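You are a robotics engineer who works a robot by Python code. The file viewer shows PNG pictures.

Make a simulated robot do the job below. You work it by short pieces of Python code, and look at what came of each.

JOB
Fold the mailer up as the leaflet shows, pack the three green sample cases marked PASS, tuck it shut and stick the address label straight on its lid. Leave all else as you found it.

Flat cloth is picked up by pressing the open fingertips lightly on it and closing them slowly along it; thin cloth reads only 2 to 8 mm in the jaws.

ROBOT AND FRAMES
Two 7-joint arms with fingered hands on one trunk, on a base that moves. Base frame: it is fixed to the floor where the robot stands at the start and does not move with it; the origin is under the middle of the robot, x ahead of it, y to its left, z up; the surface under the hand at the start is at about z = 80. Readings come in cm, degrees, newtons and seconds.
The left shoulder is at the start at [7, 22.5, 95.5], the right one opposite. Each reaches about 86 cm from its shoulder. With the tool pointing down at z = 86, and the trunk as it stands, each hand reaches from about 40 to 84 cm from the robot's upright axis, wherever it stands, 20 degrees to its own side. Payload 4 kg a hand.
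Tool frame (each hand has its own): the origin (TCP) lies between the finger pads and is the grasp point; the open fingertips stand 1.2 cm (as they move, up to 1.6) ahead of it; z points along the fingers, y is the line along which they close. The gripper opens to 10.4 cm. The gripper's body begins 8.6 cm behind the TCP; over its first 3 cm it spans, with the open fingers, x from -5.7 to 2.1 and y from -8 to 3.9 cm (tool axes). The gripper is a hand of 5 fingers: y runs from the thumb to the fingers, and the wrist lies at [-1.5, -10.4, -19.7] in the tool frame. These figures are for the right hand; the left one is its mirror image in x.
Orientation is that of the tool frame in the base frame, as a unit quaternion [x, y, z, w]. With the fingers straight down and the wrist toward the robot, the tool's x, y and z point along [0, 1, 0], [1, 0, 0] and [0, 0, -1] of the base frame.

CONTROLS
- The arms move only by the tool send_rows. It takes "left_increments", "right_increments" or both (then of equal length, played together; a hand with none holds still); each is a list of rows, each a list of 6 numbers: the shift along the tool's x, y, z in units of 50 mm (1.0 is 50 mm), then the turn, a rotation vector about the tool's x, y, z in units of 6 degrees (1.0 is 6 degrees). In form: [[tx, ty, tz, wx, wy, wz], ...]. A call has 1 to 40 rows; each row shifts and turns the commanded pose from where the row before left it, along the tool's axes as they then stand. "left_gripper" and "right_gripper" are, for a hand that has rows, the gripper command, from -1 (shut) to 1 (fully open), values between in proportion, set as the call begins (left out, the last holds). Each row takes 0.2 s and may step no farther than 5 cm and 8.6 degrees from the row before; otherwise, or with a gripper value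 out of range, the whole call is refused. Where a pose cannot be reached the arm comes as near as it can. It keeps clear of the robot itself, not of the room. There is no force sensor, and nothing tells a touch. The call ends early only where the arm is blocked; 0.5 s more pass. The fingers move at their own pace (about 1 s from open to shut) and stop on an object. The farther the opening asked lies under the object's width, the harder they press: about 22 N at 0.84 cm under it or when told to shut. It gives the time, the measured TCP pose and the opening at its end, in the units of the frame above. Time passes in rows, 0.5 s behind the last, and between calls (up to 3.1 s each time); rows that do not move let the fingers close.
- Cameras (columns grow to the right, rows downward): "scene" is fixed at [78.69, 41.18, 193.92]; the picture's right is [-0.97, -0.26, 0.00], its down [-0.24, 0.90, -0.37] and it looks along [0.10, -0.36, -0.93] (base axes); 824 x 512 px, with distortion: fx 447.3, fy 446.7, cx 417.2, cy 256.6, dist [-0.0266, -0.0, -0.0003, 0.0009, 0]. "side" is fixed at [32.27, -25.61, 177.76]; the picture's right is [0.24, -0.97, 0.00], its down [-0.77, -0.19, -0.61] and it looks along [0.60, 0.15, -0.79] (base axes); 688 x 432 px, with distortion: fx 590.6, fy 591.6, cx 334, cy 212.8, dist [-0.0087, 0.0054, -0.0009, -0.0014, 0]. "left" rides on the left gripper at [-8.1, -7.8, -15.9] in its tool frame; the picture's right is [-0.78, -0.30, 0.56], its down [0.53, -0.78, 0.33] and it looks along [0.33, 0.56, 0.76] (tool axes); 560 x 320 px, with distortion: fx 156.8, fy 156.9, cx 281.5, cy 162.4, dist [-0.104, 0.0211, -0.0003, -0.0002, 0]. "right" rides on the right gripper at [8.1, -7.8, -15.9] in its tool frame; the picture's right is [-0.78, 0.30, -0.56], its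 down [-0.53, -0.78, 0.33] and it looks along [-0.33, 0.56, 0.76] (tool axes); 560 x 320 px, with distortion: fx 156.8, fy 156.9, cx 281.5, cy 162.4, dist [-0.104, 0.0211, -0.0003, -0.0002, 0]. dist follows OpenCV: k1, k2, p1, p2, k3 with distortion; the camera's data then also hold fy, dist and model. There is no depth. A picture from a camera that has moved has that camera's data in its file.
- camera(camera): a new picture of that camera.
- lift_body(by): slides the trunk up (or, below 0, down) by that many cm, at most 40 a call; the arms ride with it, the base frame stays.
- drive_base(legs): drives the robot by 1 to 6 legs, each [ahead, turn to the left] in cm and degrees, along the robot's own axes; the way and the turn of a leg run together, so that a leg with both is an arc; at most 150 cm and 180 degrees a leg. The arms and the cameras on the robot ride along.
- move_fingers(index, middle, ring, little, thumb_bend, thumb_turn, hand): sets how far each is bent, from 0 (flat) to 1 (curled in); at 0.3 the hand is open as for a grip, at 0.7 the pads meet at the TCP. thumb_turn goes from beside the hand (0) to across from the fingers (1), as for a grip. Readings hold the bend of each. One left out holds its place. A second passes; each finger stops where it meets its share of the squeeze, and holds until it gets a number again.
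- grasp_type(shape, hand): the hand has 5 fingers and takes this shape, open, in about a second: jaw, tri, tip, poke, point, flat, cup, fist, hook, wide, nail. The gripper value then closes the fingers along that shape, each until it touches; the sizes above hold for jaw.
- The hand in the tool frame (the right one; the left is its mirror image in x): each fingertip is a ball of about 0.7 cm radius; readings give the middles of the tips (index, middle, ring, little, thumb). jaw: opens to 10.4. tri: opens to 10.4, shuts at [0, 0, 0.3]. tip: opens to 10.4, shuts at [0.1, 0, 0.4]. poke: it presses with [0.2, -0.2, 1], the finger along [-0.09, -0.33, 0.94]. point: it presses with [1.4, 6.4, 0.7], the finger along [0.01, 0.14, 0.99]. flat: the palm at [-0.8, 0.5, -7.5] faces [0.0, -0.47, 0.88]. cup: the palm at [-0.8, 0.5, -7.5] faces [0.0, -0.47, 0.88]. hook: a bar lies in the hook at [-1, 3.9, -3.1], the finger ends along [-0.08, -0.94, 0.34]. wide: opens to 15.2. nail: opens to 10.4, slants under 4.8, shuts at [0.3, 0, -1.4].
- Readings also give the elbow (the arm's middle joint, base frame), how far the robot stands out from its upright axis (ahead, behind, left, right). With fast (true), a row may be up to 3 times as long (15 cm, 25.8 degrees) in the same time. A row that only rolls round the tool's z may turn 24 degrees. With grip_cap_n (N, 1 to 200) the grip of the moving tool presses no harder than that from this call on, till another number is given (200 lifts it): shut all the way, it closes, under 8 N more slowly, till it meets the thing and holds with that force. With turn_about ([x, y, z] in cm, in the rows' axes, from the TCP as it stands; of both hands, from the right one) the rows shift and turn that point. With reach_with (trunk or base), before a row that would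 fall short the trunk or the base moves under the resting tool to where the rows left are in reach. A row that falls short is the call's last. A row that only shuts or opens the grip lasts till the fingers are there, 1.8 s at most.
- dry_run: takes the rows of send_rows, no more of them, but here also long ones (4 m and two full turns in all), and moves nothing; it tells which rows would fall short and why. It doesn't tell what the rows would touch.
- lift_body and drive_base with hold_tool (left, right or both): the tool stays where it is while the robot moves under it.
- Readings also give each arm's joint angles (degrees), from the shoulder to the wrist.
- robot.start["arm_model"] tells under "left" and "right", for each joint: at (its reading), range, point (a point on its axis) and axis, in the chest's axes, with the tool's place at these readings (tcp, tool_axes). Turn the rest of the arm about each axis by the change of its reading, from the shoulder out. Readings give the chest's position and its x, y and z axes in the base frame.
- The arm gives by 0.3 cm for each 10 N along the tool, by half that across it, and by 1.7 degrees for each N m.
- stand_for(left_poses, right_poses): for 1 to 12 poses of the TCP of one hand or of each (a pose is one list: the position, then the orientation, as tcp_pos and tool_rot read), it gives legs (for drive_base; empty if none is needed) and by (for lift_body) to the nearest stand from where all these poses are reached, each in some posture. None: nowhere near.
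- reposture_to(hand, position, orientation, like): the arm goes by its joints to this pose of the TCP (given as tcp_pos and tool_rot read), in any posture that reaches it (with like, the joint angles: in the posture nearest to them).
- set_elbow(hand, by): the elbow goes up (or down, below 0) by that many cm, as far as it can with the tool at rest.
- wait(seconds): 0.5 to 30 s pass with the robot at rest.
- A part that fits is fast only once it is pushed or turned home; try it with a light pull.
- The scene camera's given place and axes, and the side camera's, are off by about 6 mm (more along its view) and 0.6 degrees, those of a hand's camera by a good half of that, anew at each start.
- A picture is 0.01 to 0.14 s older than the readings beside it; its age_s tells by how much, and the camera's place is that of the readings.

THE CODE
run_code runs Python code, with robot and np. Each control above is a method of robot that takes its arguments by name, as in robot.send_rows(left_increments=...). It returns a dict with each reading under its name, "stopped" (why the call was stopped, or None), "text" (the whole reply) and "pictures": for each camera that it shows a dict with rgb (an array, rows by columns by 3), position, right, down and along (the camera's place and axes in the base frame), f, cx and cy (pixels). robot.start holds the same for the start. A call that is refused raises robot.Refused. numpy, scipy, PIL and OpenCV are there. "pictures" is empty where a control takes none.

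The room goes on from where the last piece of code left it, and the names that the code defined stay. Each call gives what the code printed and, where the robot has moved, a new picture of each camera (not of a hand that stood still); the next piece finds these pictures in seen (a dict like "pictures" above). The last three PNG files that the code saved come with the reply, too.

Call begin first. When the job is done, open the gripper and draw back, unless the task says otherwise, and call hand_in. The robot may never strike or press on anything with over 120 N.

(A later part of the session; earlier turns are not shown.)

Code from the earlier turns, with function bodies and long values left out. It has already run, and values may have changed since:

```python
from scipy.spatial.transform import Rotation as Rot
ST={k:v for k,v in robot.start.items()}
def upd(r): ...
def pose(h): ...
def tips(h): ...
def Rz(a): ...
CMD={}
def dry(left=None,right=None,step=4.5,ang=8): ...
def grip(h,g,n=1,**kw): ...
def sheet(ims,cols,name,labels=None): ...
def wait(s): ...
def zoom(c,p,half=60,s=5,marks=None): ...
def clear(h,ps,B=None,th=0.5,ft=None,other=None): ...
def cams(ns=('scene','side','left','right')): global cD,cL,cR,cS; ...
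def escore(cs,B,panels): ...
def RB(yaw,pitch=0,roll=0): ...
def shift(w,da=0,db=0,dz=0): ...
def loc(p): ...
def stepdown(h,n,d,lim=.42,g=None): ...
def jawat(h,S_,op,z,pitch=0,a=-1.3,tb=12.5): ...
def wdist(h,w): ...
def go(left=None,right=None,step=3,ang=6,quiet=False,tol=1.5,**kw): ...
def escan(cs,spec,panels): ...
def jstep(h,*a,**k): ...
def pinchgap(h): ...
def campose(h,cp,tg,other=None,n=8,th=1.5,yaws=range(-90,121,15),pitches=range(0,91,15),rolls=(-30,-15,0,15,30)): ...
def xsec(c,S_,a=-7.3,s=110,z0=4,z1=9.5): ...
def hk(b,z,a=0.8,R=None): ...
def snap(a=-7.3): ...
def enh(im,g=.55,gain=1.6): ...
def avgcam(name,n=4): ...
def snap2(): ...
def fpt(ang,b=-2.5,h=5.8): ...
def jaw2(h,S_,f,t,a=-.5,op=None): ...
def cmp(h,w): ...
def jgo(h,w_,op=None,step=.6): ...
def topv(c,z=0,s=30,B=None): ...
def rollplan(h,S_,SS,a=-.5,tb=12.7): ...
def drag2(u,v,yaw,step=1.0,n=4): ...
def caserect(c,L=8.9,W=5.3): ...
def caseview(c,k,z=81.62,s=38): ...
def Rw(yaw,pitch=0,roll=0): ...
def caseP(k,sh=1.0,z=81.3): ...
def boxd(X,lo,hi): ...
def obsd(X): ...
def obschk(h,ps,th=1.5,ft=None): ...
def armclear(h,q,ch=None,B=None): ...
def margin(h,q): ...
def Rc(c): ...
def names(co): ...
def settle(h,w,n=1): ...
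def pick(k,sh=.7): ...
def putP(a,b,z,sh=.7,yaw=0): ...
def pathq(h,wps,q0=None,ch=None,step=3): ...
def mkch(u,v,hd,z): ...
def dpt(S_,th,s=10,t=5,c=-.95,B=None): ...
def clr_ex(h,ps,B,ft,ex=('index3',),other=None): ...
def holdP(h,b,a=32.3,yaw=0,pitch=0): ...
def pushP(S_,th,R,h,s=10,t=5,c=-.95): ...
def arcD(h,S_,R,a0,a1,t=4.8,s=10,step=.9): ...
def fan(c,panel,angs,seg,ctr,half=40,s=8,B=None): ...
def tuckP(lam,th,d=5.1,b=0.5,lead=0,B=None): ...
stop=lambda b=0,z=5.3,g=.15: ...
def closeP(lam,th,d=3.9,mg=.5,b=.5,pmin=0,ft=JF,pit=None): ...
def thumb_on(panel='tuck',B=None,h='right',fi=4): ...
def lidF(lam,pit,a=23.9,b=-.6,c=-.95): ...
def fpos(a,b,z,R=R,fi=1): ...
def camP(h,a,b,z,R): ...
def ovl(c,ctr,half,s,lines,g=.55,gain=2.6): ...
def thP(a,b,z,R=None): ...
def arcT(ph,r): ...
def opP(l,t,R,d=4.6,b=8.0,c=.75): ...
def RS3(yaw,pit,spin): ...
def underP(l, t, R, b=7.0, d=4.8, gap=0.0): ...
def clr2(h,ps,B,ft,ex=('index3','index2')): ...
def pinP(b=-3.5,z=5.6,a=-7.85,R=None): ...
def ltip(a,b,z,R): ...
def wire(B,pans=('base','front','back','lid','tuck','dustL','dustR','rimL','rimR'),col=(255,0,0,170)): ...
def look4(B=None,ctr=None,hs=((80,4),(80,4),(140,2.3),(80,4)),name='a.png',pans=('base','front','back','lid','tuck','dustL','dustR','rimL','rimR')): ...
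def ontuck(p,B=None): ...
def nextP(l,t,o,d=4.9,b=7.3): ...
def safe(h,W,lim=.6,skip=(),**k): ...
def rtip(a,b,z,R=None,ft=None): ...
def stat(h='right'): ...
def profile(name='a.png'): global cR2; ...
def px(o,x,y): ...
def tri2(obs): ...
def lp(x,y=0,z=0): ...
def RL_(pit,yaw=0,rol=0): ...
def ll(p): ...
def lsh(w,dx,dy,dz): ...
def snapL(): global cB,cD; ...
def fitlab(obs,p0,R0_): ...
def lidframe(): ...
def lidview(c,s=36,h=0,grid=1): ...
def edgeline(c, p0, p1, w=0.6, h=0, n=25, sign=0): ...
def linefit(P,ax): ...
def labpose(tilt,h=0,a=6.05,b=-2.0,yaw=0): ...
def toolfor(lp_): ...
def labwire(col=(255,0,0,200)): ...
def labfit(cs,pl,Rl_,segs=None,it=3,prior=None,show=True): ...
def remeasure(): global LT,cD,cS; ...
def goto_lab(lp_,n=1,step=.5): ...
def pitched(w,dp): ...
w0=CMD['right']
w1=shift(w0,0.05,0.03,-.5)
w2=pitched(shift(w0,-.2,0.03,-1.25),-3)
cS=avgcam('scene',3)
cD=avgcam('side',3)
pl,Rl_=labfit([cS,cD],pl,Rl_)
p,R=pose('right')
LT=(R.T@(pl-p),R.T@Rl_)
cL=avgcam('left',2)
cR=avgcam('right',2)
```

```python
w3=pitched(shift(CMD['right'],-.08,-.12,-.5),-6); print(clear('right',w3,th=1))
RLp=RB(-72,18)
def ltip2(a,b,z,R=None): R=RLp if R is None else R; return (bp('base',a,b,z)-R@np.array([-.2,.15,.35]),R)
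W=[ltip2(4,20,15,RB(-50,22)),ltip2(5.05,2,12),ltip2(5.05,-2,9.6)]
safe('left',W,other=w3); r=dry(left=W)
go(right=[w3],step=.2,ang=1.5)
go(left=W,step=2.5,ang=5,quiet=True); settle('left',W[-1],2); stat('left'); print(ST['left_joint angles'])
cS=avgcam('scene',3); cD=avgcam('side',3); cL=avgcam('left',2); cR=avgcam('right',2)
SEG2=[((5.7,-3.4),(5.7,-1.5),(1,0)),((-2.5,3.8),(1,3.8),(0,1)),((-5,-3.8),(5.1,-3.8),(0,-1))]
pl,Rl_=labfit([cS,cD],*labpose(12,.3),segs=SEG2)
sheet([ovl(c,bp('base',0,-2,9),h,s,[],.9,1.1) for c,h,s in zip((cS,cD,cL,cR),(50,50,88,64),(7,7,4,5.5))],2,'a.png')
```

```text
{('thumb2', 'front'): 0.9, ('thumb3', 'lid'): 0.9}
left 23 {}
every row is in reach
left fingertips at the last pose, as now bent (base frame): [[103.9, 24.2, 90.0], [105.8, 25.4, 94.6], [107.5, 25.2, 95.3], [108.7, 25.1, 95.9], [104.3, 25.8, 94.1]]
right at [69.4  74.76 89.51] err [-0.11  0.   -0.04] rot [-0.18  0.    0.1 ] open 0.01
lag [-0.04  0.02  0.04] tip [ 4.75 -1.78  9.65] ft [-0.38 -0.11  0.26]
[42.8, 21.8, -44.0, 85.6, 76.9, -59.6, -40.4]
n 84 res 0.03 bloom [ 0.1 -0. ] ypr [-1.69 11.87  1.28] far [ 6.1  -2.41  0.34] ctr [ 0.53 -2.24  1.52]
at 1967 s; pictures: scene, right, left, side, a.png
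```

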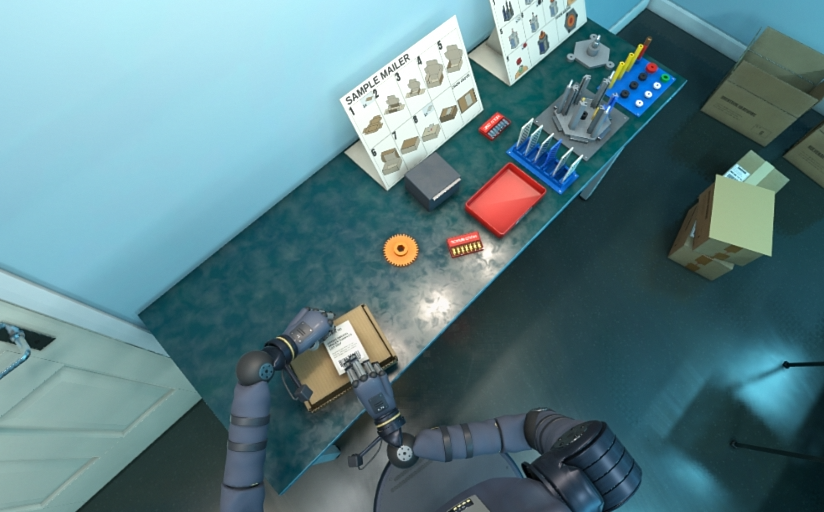

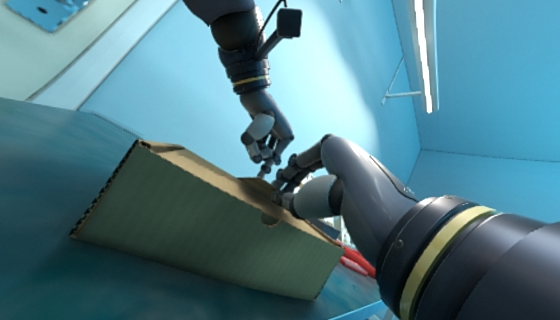

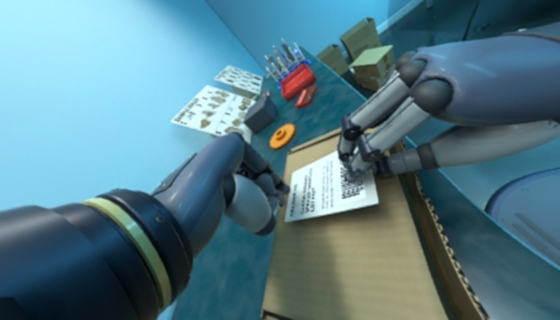

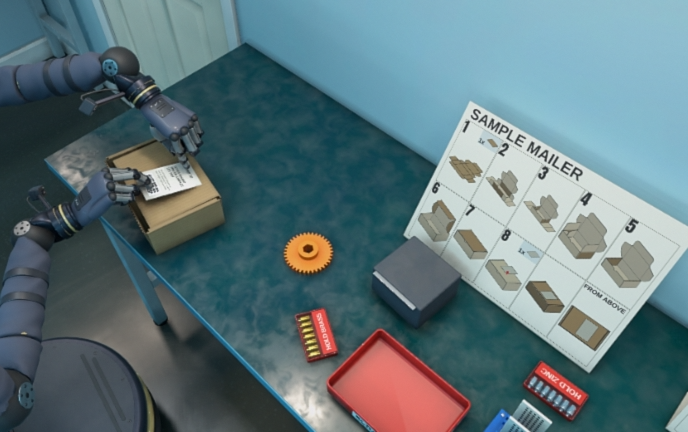

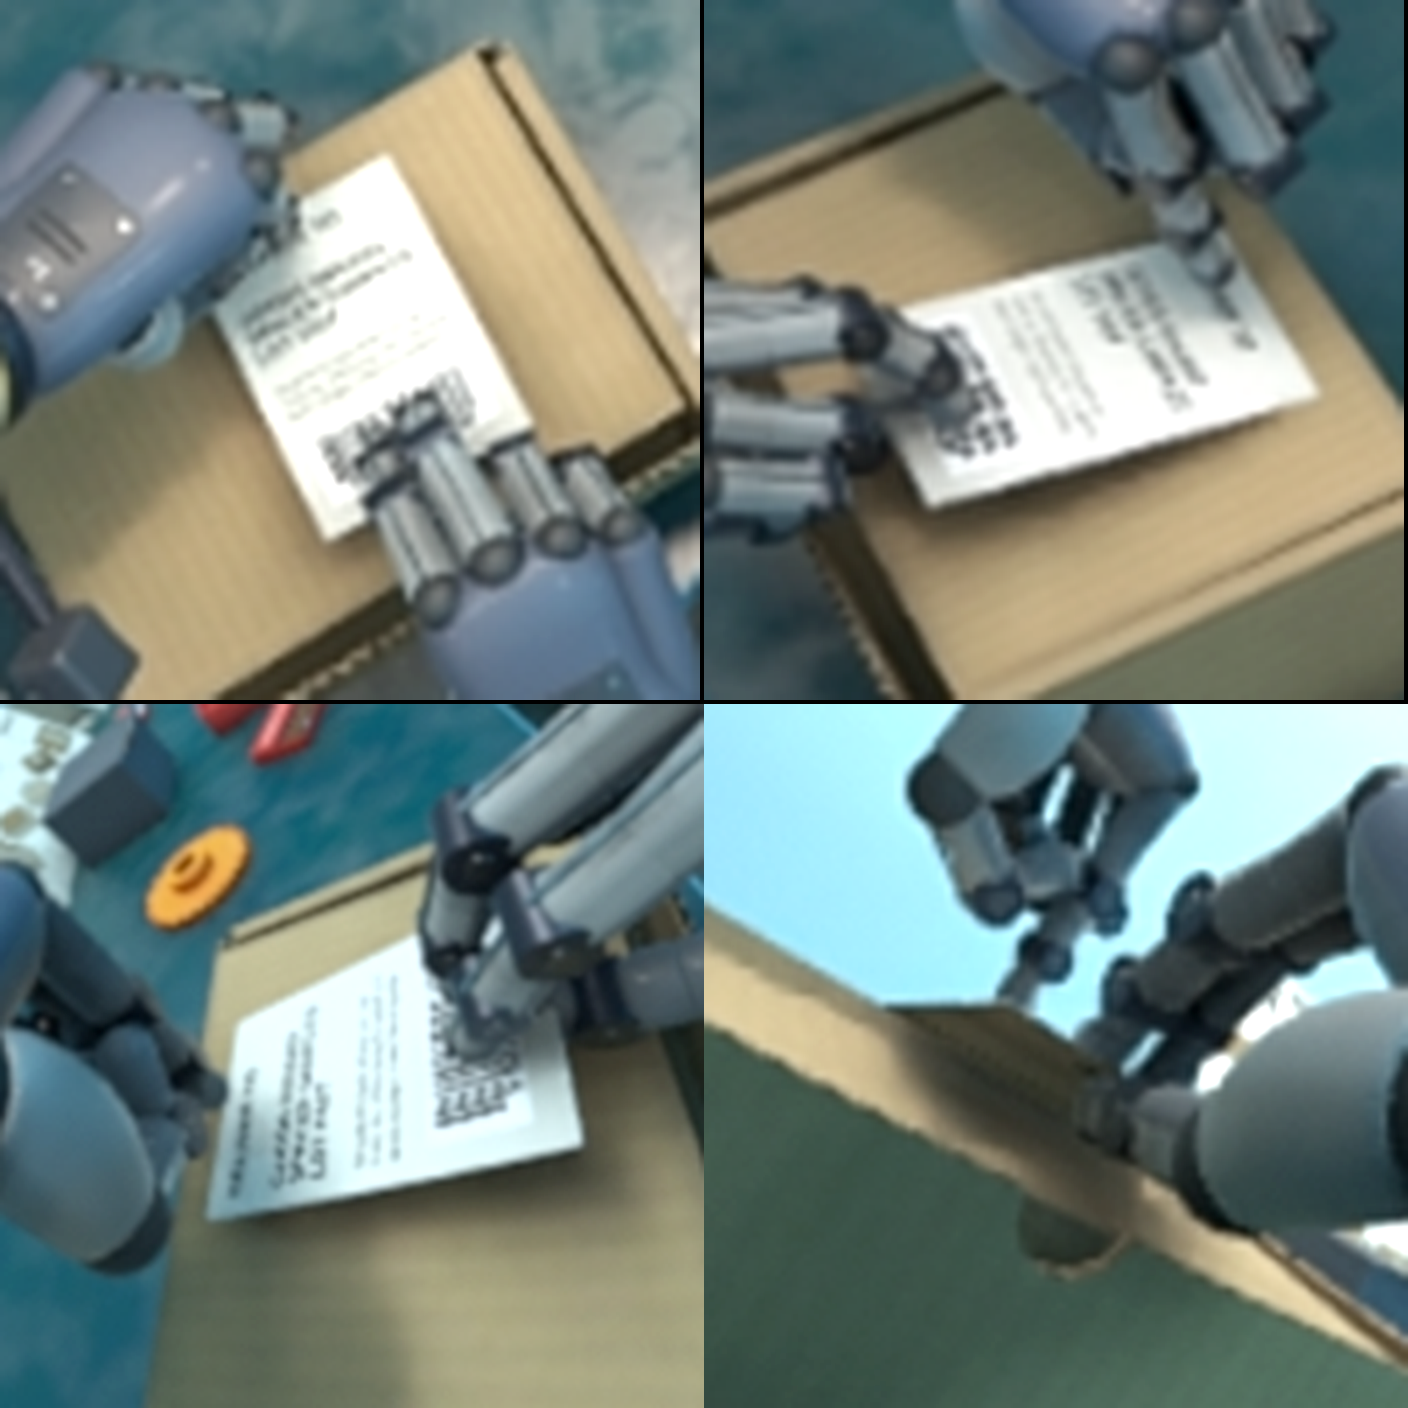

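```python
def square(pl,Rl_):
    o,ex,ey,ez=lidframe(); M=np.c_[ex,ey,ez]; y=Rot.from_matrix(M.T@Rl_).as_euler('ZYX',degrees=True)[0]
    near=(pl+Rl_@[-4.1,0,0]-o)@M; far=(pl+Rl_@[5.7,0,0]-o)@M
    w=shift(CMD['right'],6.05-far[0],-2.0-near[1],0); return (w[0],Rz(-y)@w[1]),y,near
w,y,near=square(pl,Rl_); print(y,near)
go(right=[w],left=[shift(CMD['left'],.2,-.1,-.7)],step=.25,ang=1); stat('left')
cS=avgcam('scene',3); cD=avgcam('side',3)
pl,Rl_=labfit([cS,cD],*labpose(12,.3),segs=SEG2)
print(linefit(edgeline(cS,(-4,-5.8),(5.5,-5.8),h=lambda q:.3+(6-q[0])*.21),1))
```

```text
-1.6915871500776825 [-3.48 -2.13  2.36]
left at [78.28 72.86 89.65] err [-0.06  0.11  0.16] rot [-0.12 -0.07  0.41] open 0.0
right at [69.43 74.9  89.59] err [-0.05  0.01  0.04] rot [-0.15 -0.09 -0.1 ] open 0.01
lag [-0.08  0.1   0.16] tip [ 4.91 -1.8   9.07] ft [-0.38 -0.11  0.26]
n 84 res 0.05 bloom [0.08 0.03] ypr [-2.31 11.79  0.96] far [ 6.09 -2.29  0.36] ctr [ 0.51 -2.06  1.52]
(-5.89, -2.27)
at 1968 s; pictures: scene, left, side
```

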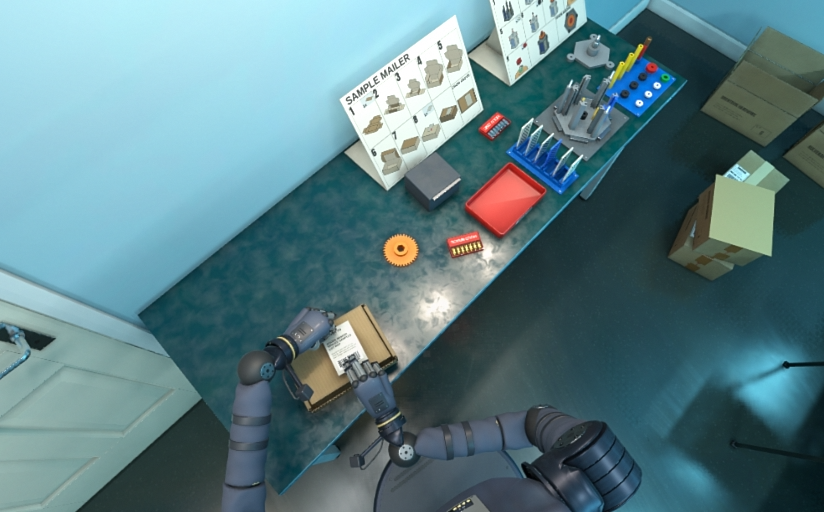

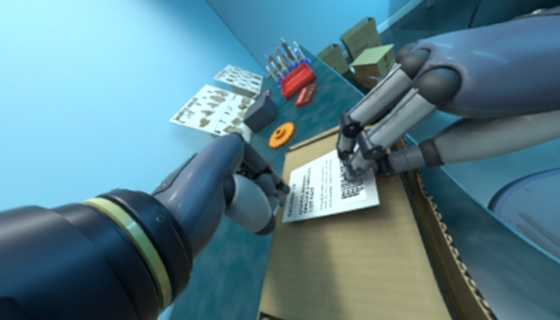

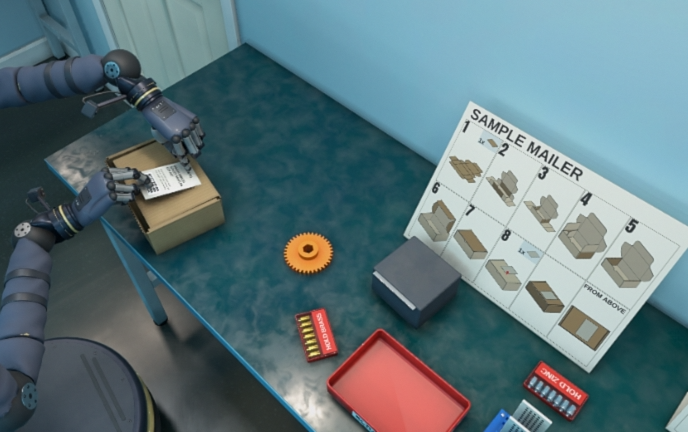

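```python
w,y,near=square(pl,Rl_); print(y,near)
go(right=[w],step=.25,ang=1,quiet=True)
for i in range(2):
    cS=avgcam('scene',3); cD=avgcam('side',3)
    pl,Rl_=labfit([cS,cD],*labpose(12,.3),segs=SEG2)
    wait(1)
stat('left'); print(clear('right',pose('right'),th=1.2))
```

```text
-2.3075455936556586 [-3.5  -1.9   2.36]
n 84 res 0.05 bloom [ 0.06 -0.06] ypr [-0.41 11.83  1.47] far [ 5.98 -2.09  0.33] ctr [ 0.4  -2.05  1.5 ]
n 84 res 0.04 bloom [ 0.05 -0.02] ypr [-0.34 11.79  0.83] far [ 5.97 -2.09  0.31] ctr [ 0.39 -2.05  1.47]
lag [-0.08  0.11  0.17] tip [ 4.91 -1.79  9.08] ft [-0.38 -0.11  0.26]
{('thumb2', 'front'): 0.8, ('thumb3', 'lid'): 0.9, ('thumb2', 'lid'): 1.2}
at 1971 s; pictures: scene, side
```

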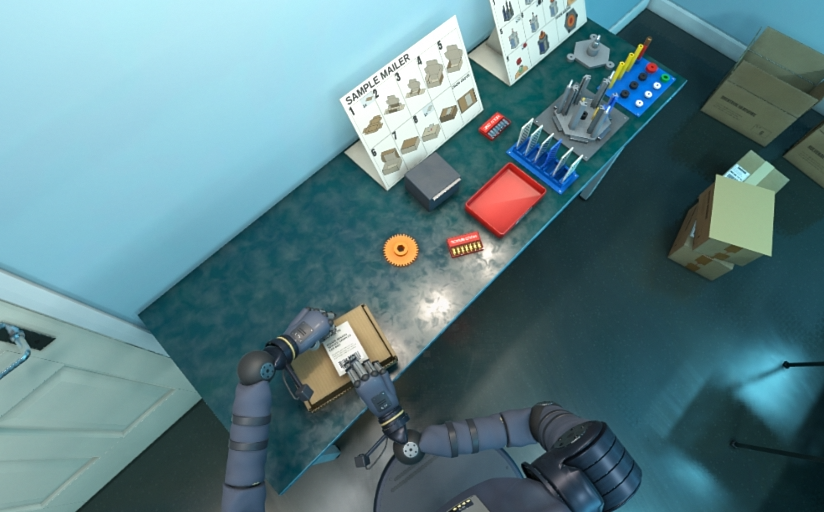

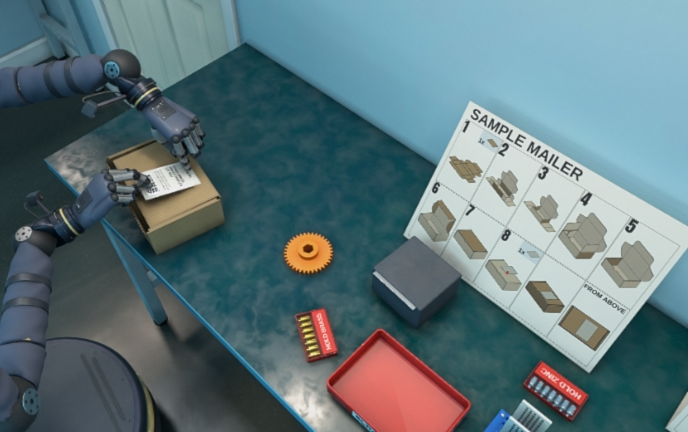

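```python
for i in range(8):
    go(left=[shift(CMD['left'],0,0,-.2)],step=.1,quiet=True); e=stat('left')
    if e[2]>.33 and loc(tips('left')[0])[2]<8.5: break
cS=avgcam('scene',3); cD=avgcam('side',3); cL=avgcam('left',2); cR=avgcam('right',2)
pl,Rl_=labfit([cS,cD],*labpose(12,.3),segs=SEG2)
sheet([ovl(c,bp('base',0,-2,9),h,s,[],.9,1.1) for c,h,s in zip((cS,cD,cL,cR),(50,50,88,64),(7,7,4,5.5))],2,'a.png')
```

```text
lag [-0.02  0.17  0.17] tip [ 4.98 -1.73  8.88] ft [-0.38 -0.11  0.26]
lag [-0.04  0.    0.28] tip [ 4.96 -1.9   8.79] ft [-0.38 -0.11  0.26]
lag [0.01 0.07 0.13] tip [ 5.   -1.83  8.44] ft [-0.38 -0.11  0.26]
lag [0.03 0.18 0.22] tip [ 5.03 -1.72  8.33] ft [-0.38 -0.11  0.26]
lag [-0.03 -0.03  0.11] tip [ 4.96 -1.93  8.02] ft [-0.38 -0.11  0.26]
lag [-0.04  0.03  0.27] tip [ 5.2  -2.08  7.92] ft [-0.22  0.14  0.4 ]
lag [-0.02 -0.01  0.47] tip [ 5.23 -1.99  8.05] ft [-0.17  0.07  0.24]
n 84 res 0.04 bloom [ 0.04 -0.05] ypr [-0.4  11.72  0.84] far [ 5.96 -2.1   0.32] ctr [ 0.38 -2.06  1.47]
at 1975 s; pictures: scene, left, side, a.png
```

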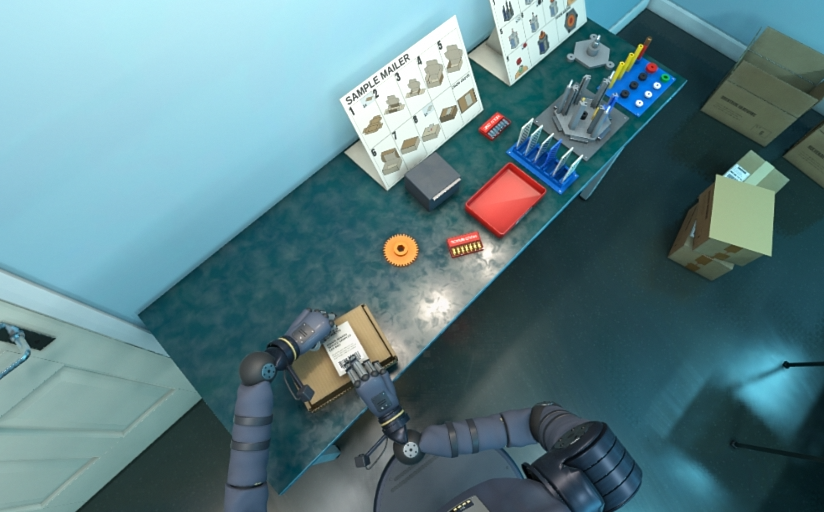

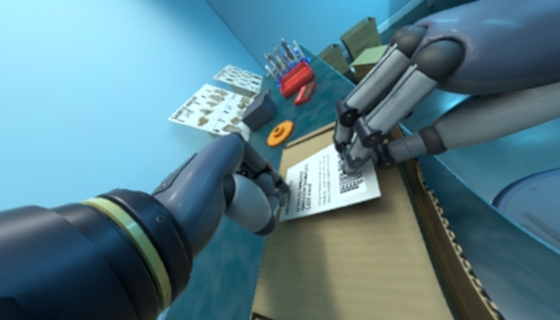

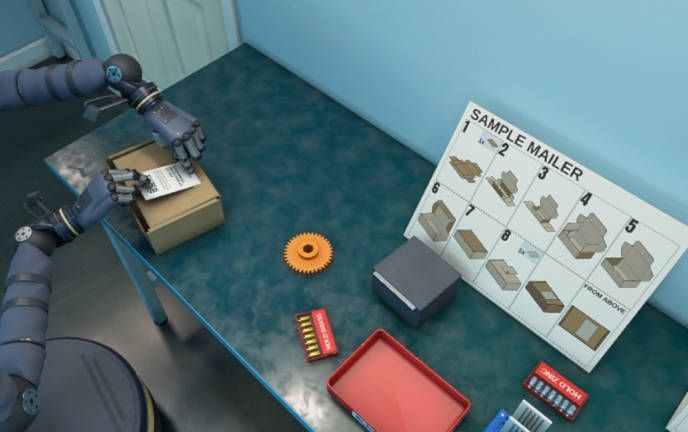

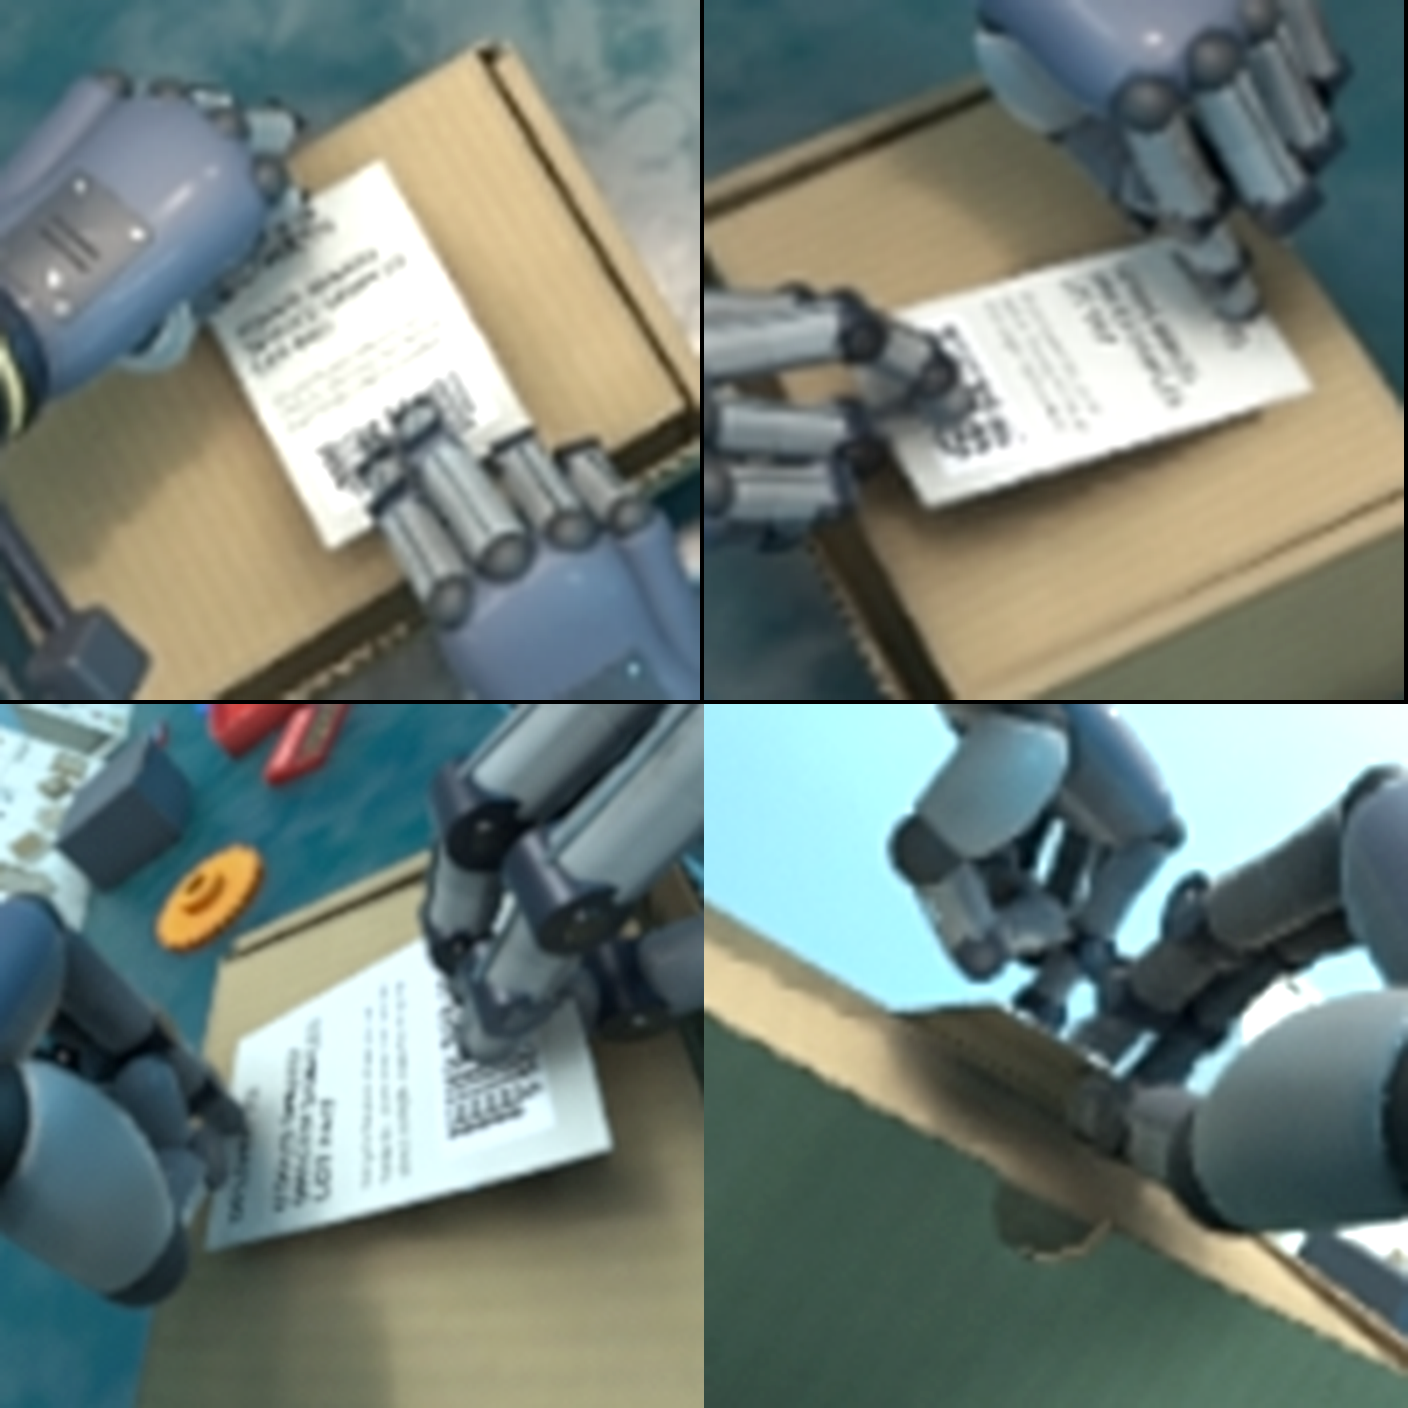

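```python
import inspect
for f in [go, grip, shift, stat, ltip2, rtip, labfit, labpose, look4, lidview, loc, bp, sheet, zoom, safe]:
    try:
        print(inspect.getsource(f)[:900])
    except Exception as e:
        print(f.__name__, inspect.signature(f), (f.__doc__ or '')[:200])
stat('left'); stat('right')
```

```text
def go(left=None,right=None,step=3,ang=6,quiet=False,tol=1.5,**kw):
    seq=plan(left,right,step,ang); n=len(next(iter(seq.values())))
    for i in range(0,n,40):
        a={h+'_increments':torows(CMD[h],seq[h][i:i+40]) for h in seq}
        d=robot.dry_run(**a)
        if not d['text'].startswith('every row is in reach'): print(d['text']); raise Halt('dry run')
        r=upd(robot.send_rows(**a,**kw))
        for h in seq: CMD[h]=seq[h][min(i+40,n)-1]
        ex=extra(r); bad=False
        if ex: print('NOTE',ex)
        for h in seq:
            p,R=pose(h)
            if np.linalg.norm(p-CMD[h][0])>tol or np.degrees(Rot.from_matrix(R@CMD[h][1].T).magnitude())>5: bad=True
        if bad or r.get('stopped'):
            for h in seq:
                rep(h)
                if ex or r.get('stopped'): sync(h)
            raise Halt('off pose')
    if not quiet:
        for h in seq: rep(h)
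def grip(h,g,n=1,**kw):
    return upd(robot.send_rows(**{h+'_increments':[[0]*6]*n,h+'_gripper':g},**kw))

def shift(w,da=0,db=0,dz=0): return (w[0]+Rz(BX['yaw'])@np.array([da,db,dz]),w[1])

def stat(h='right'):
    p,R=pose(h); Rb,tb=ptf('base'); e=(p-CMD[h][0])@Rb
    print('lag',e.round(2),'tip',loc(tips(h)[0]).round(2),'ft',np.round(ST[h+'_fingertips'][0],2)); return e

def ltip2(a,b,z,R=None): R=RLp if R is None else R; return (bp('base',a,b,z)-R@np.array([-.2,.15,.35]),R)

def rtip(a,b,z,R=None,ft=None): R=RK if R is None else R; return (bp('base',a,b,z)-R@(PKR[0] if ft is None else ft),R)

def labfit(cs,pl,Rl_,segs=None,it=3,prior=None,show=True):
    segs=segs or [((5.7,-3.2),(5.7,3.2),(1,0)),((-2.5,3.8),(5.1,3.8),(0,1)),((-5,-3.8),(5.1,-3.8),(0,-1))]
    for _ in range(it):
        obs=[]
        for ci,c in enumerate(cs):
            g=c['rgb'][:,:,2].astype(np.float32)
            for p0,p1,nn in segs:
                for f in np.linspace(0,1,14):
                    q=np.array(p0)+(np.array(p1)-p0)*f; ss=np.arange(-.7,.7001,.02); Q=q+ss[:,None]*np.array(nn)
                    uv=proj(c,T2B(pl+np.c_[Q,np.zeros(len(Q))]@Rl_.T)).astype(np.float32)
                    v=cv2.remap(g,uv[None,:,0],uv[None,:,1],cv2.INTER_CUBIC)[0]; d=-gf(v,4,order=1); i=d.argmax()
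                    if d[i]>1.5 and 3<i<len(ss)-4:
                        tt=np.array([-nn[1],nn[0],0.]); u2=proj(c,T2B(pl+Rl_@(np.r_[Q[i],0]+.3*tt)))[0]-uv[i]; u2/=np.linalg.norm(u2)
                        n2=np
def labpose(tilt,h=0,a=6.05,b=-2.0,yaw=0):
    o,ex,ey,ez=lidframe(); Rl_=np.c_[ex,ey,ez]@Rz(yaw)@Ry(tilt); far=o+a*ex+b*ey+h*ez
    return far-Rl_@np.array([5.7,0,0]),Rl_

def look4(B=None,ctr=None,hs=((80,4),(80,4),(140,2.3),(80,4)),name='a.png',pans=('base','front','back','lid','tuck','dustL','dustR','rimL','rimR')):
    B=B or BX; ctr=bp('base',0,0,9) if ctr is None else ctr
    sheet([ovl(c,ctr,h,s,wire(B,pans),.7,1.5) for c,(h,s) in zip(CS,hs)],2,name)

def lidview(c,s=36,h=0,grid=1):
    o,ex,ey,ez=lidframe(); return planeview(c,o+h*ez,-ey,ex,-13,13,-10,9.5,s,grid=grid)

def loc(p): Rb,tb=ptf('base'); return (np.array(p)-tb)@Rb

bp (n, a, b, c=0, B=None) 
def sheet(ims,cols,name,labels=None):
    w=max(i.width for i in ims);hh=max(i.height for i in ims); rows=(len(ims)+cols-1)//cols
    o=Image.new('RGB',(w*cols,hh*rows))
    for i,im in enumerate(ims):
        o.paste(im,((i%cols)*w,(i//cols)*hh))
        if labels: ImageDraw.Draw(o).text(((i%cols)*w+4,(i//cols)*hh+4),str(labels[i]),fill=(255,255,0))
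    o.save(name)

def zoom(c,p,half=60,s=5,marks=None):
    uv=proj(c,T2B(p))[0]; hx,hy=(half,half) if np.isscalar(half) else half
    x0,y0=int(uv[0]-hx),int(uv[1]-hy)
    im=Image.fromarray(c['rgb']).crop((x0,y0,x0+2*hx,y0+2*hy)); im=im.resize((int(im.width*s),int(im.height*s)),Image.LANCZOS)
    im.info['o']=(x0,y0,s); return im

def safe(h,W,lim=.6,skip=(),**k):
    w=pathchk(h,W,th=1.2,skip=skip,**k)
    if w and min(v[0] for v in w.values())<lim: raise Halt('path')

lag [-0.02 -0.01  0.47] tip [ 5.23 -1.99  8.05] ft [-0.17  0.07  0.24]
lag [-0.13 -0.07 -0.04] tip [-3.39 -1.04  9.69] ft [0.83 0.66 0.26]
at 1975 s; pictures: none, as the robot has not moved
```

```python
CS=cams()
print(ST['right_opening'] if 'right_opening' in ST else [k for k in ST])
print(np.array([loc(t) for t in tips('right')]).round(2))
print(np.array([loc(t) for t in tips('left')]).round(2))
p,R=pose('right'); Rb,tb=ptf('base'); print(loc(p).round(2)); print((Rb.T@R).round(2))
ctr=bp('base',0,-2,8.5)
sheet([zoom(CS[0],ctr,60,5),zoom(CS[1],ctr,75,4),zoom(CS[2],ctr,100,3),zoom(CS[3],ctr,100,3)],2,'a.png')
print(ST['text'][-1500:] if 'text' in ST else '')
```

```text
0.01
[[ -3.39  -1.04   9.69]
 [ -3.38  -2.63   9.57]
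 [ -9.8   -4.46  11.79]
 [-10.35  -5.65  11.9 ]
 [ -3.85  -1.8    8.6 ]]
[[ 5.23 -1.99  8.05]
 [ 5.61  0.28 12.53]
 [ 6.97  1.31 13.28]
 [ 7.92  1.94 13.82]
 [ 4.34 -0.42 11.96]]
[-3.91 -1.87  9.21]
[[-0.01  0.45  0.89]
 [ 1.   -0.01  0.01]
 [ 0.01  0.89 -0.45]]
time_s: 1975.3
left_tcp_pos: [104.2, 23.84, 88.56]
left_tool_rot: [0.964, -0.211, -0.034, 0.157]
left_opening: 0.0
left_shape: poke
left_bend: [0.71, 0.93, 0.95, 0.96, 1.0, 1.0]
left_fingertips: [[-0.17, 0.07, 0.24], [0.91, -0.44, -4.65], [2.52, -0.73, -5.54], [3.62, -0.85, -6.14], [-0.52, -0.37, -4.03]]
left_joint angles: [41.7, 21.0, -44.1, 83.4, 77.2, -58.0, -43.2]
left_elbow: [104.88, 67.77, 98.96]
right_tcp_pos: [97.38, 30.1, 89.51]
right_tool_rot: [0.781, 0.341, 0.215, 0.476]
right_opening: 0.01
right_shape: tri
right_bend: [0.7, 0.7, 1.0, 1.0, 0.7, 1.0]
right_fingertips: [[0.83, 0.66, 0.26], [-0.76, 0.57, 0.3], [-2.5, -0.36, -6.45], [-3.69, -0.5, -7.01], [0.06, -0.52, 0.33]]
right_joint angles: [5.7, 14.2, -63.3, 103.8, 91.9, 66.5, -88.7]
right_elbow: [51.62, 31.62, 88.99]
left joints allow a turn about the tool's z of: [130.0, -120.0]
trunk travel left (down, up): [-70.9, 23.1]
robot x, y, heading: [61.74, 60.89, -40.3]
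stands out: [62.5, 27.0, 41.0, 35.6]
chest position: [61.41, 60.93, 121.28]
chest axes: [[0.7647, -0.6444, 0.0006], [0.6444, 0.7647, 0.0], [-0.0005, 0.0004, 1.0]]
at 1975 s; pictures: a.png
```

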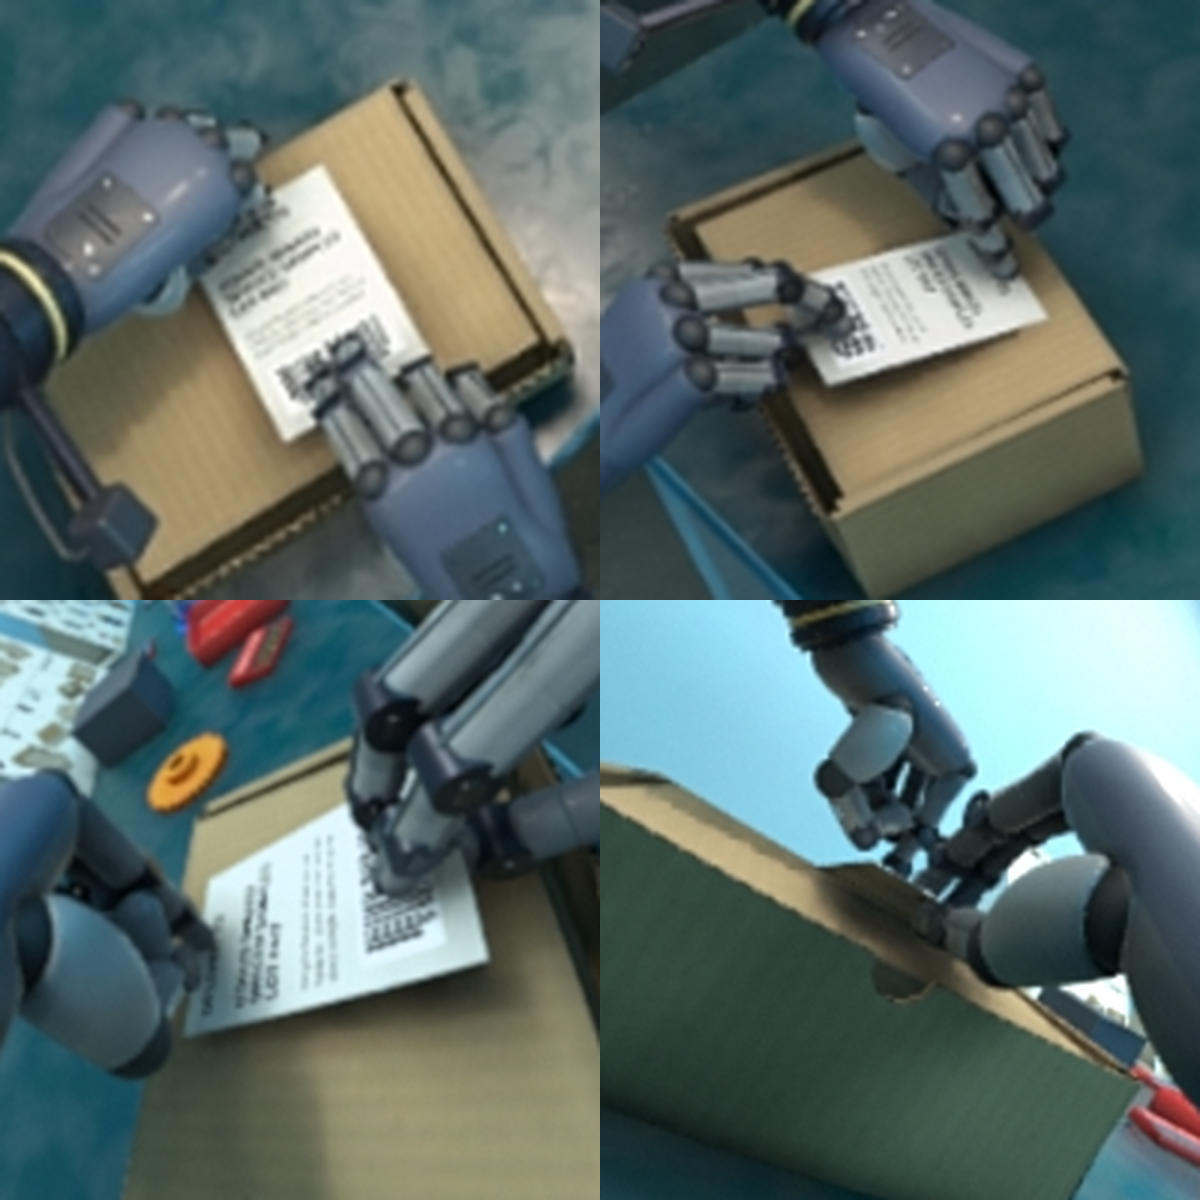

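```python
upd(robot.move_fingers(index=0.62,middle=0.62,hand='right'))
print(ST['right_bend'],ST['right_opening'])
print(np.array([loc(t) for t in tips('right')]).round(2)); stat('left')
CS=cams()
ctr=bp('base',0,-2,8.5)
sheet([zoom(CS[0],ctr,60,5),zoom(CS[1],ctr,75,4),zoom(CS[2],ctr,100,3),zoom(CS[3],ctr,100,3)],2,'a.png')
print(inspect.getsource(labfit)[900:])
```

```text
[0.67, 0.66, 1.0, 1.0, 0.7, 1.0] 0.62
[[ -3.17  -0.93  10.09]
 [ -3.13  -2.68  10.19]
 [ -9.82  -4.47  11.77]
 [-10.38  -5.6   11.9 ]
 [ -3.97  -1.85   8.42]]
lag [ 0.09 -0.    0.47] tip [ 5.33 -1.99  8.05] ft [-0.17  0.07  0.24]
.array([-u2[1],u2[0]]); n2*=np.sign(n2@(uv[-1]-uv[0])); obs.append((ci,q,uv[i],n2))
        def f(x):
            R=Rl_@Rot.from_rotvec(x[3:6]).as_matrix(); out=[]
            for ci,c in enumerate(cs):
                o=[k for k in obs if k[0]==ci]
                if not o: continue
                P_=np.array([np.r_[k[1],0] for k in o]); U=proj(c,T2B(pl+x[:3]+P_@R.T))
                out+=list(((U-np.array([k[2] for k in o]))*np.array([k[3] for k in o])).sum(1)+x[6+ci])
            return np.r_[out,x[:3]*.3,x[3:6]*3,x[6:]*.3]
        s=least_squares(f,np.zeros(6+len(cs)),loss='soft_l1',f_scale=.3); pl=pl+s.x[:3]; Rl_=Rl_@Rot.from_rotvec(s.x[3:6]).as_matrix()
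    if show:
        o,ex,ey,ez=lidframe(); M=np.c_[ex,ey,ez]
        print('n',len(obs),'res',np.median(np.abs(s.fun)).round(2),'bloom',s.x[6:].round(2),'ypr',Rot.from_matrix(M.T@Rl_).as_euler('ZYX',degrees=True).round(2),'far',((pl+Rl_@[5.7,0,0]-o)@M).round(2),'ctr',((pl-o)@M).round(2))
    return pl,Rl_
at 1977 s; pictures: scene, right, side, a.png
```

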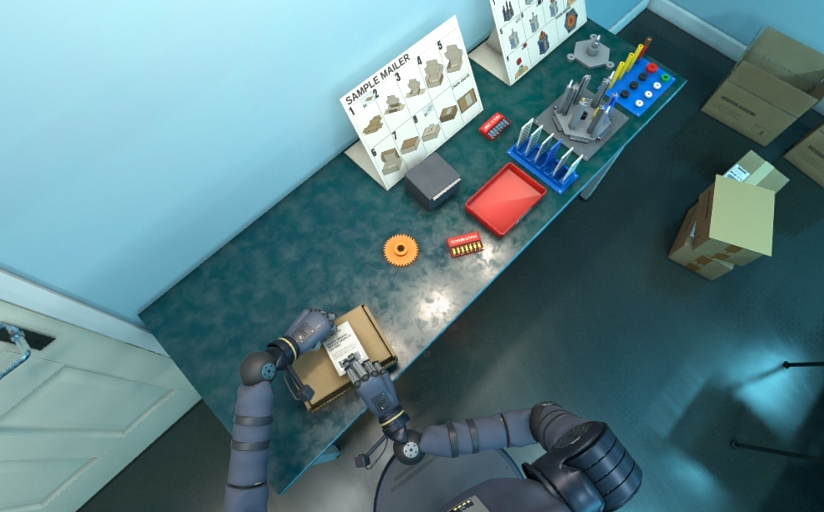

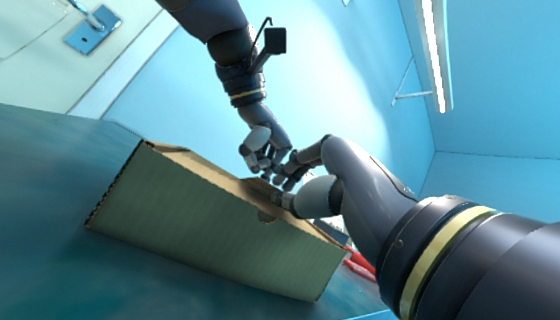

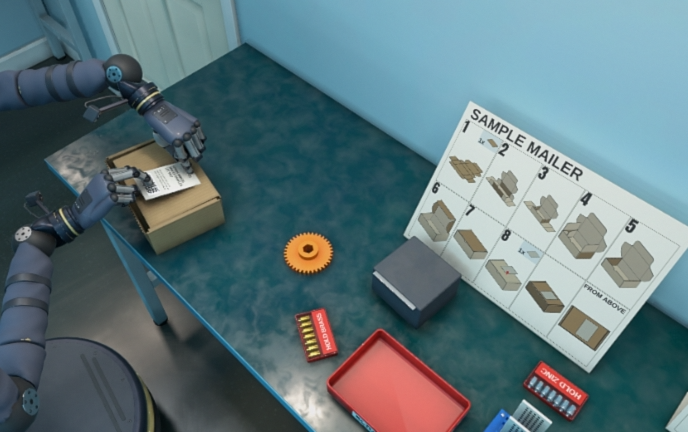

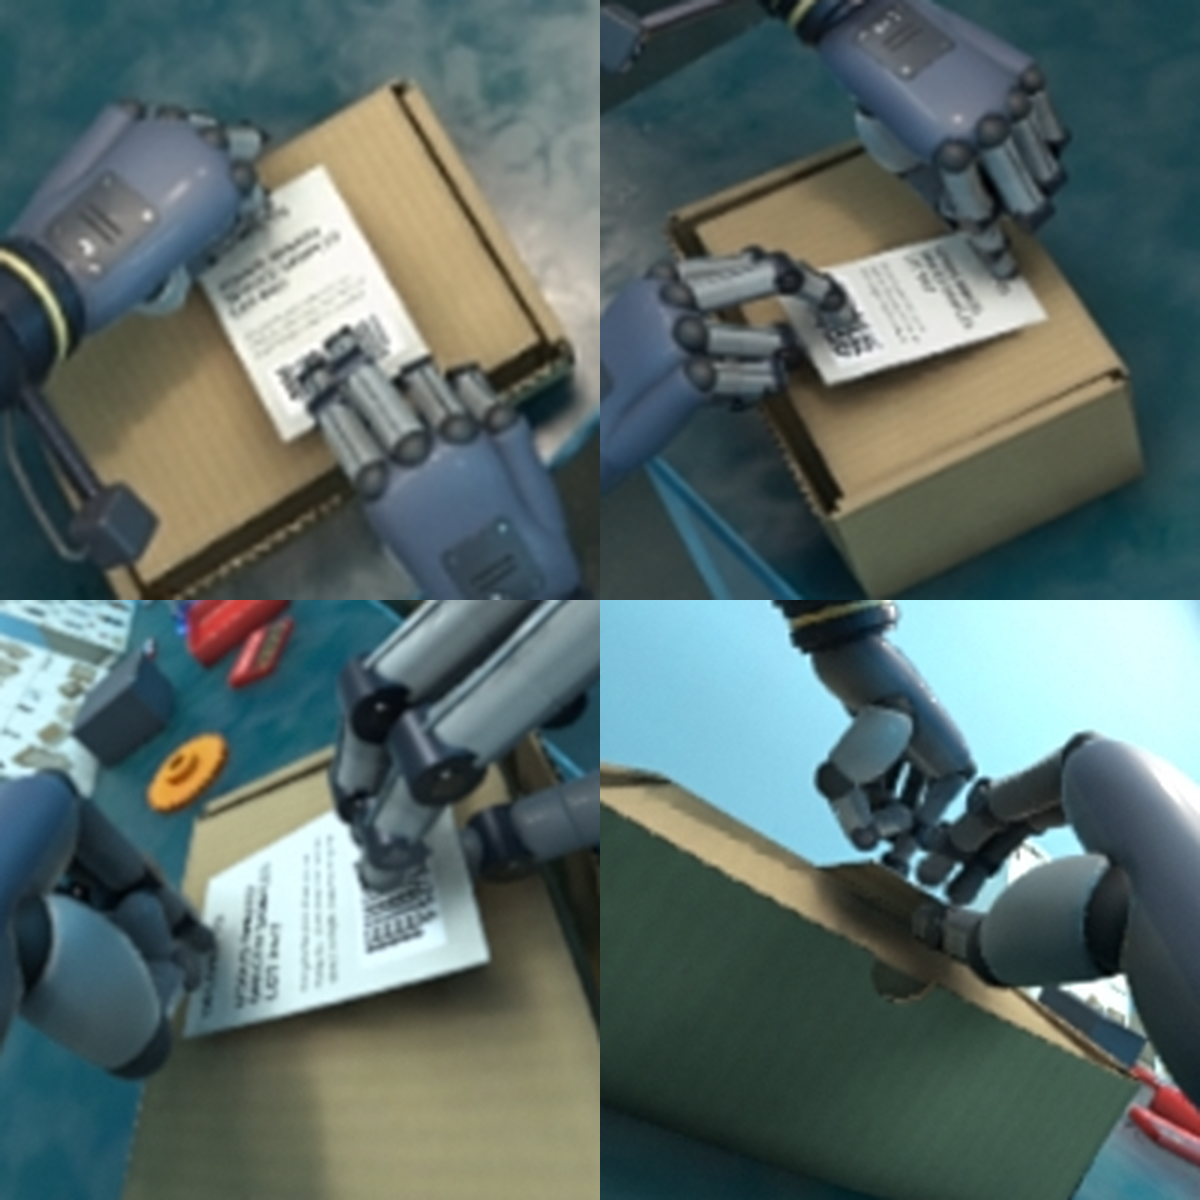

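```python
upd(robot.move_fingers(index=0.6,middle=0.6,hand='right'))
print(ST['right_bend'],ST['right_opening'])
print(np.array([loc(t) for t in tips('right')]).round(2)); stat('left')
go(right=[shift(CMD['right'],-1.0,0,0)],step=.25,quiet=True)
print(ST['right_bend'],ST['right_opening'])
print(np.array([loc(t) for t in tips('right')]).round(2)); stat('left'); stat('right')
CS=cams()
ctr=bp('base',0,-2,8.5)
sheet([zoom(CS[0],ctr,60,5),zoom(CS[1],ctr,75,4),zoom(CS[2],ctr,100,3),zoom(CS[3],ctr,100,3)],2,'a.png')
_=labfit(CS[:2],*labpose(11,.3),segs=SEG2)
```

```text
[0.6, 0.6, 1.0, 1.0, 0.72, 1.0] 1.34
[[ -2.62  -1.33  10.83]
 [ -2.6   -2.95  10.86]
 [ -9.81  -4.47  11.78]
 [-10.38  -5.6   11.91]
 [ -3.97  -1.86   8.43]]
lag [0.1  0.   0.47] tip [ 5.34 -1.98  8.05] ft [-0.17  0.07  0.24]
[0.6, 0.6, 1.0, 1.0, 0.73, 1.0] 1.31
[[ -3.67  -1.24  10.82]
 [ -3.72  -2.94  10.8 ]
 [-10.86  -4.39  11.77]
 [-11.43  -5.52  11.9 ]
 [ -5.02  -1.77   8.42]]
lag [ 0.13 -0.    0.4 ] tip [ 5.35 -1.97  7.92] ft [-0.19  0.02  0.29]
lag [-0.19  0.01 -0.04] tip [-3.67 -1.24 10.82] ft [0.55 2.02 0.45]
n 84 res 0.05 bloom [ 0.05 -0.07] ypr [-0.41 11.38  1.02] far [ 5.96 -2.08  0.28] ctr [ 0.37 -2.04  1.4 ]
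at 1979 s; pictures: scene, right, side, a.png
```

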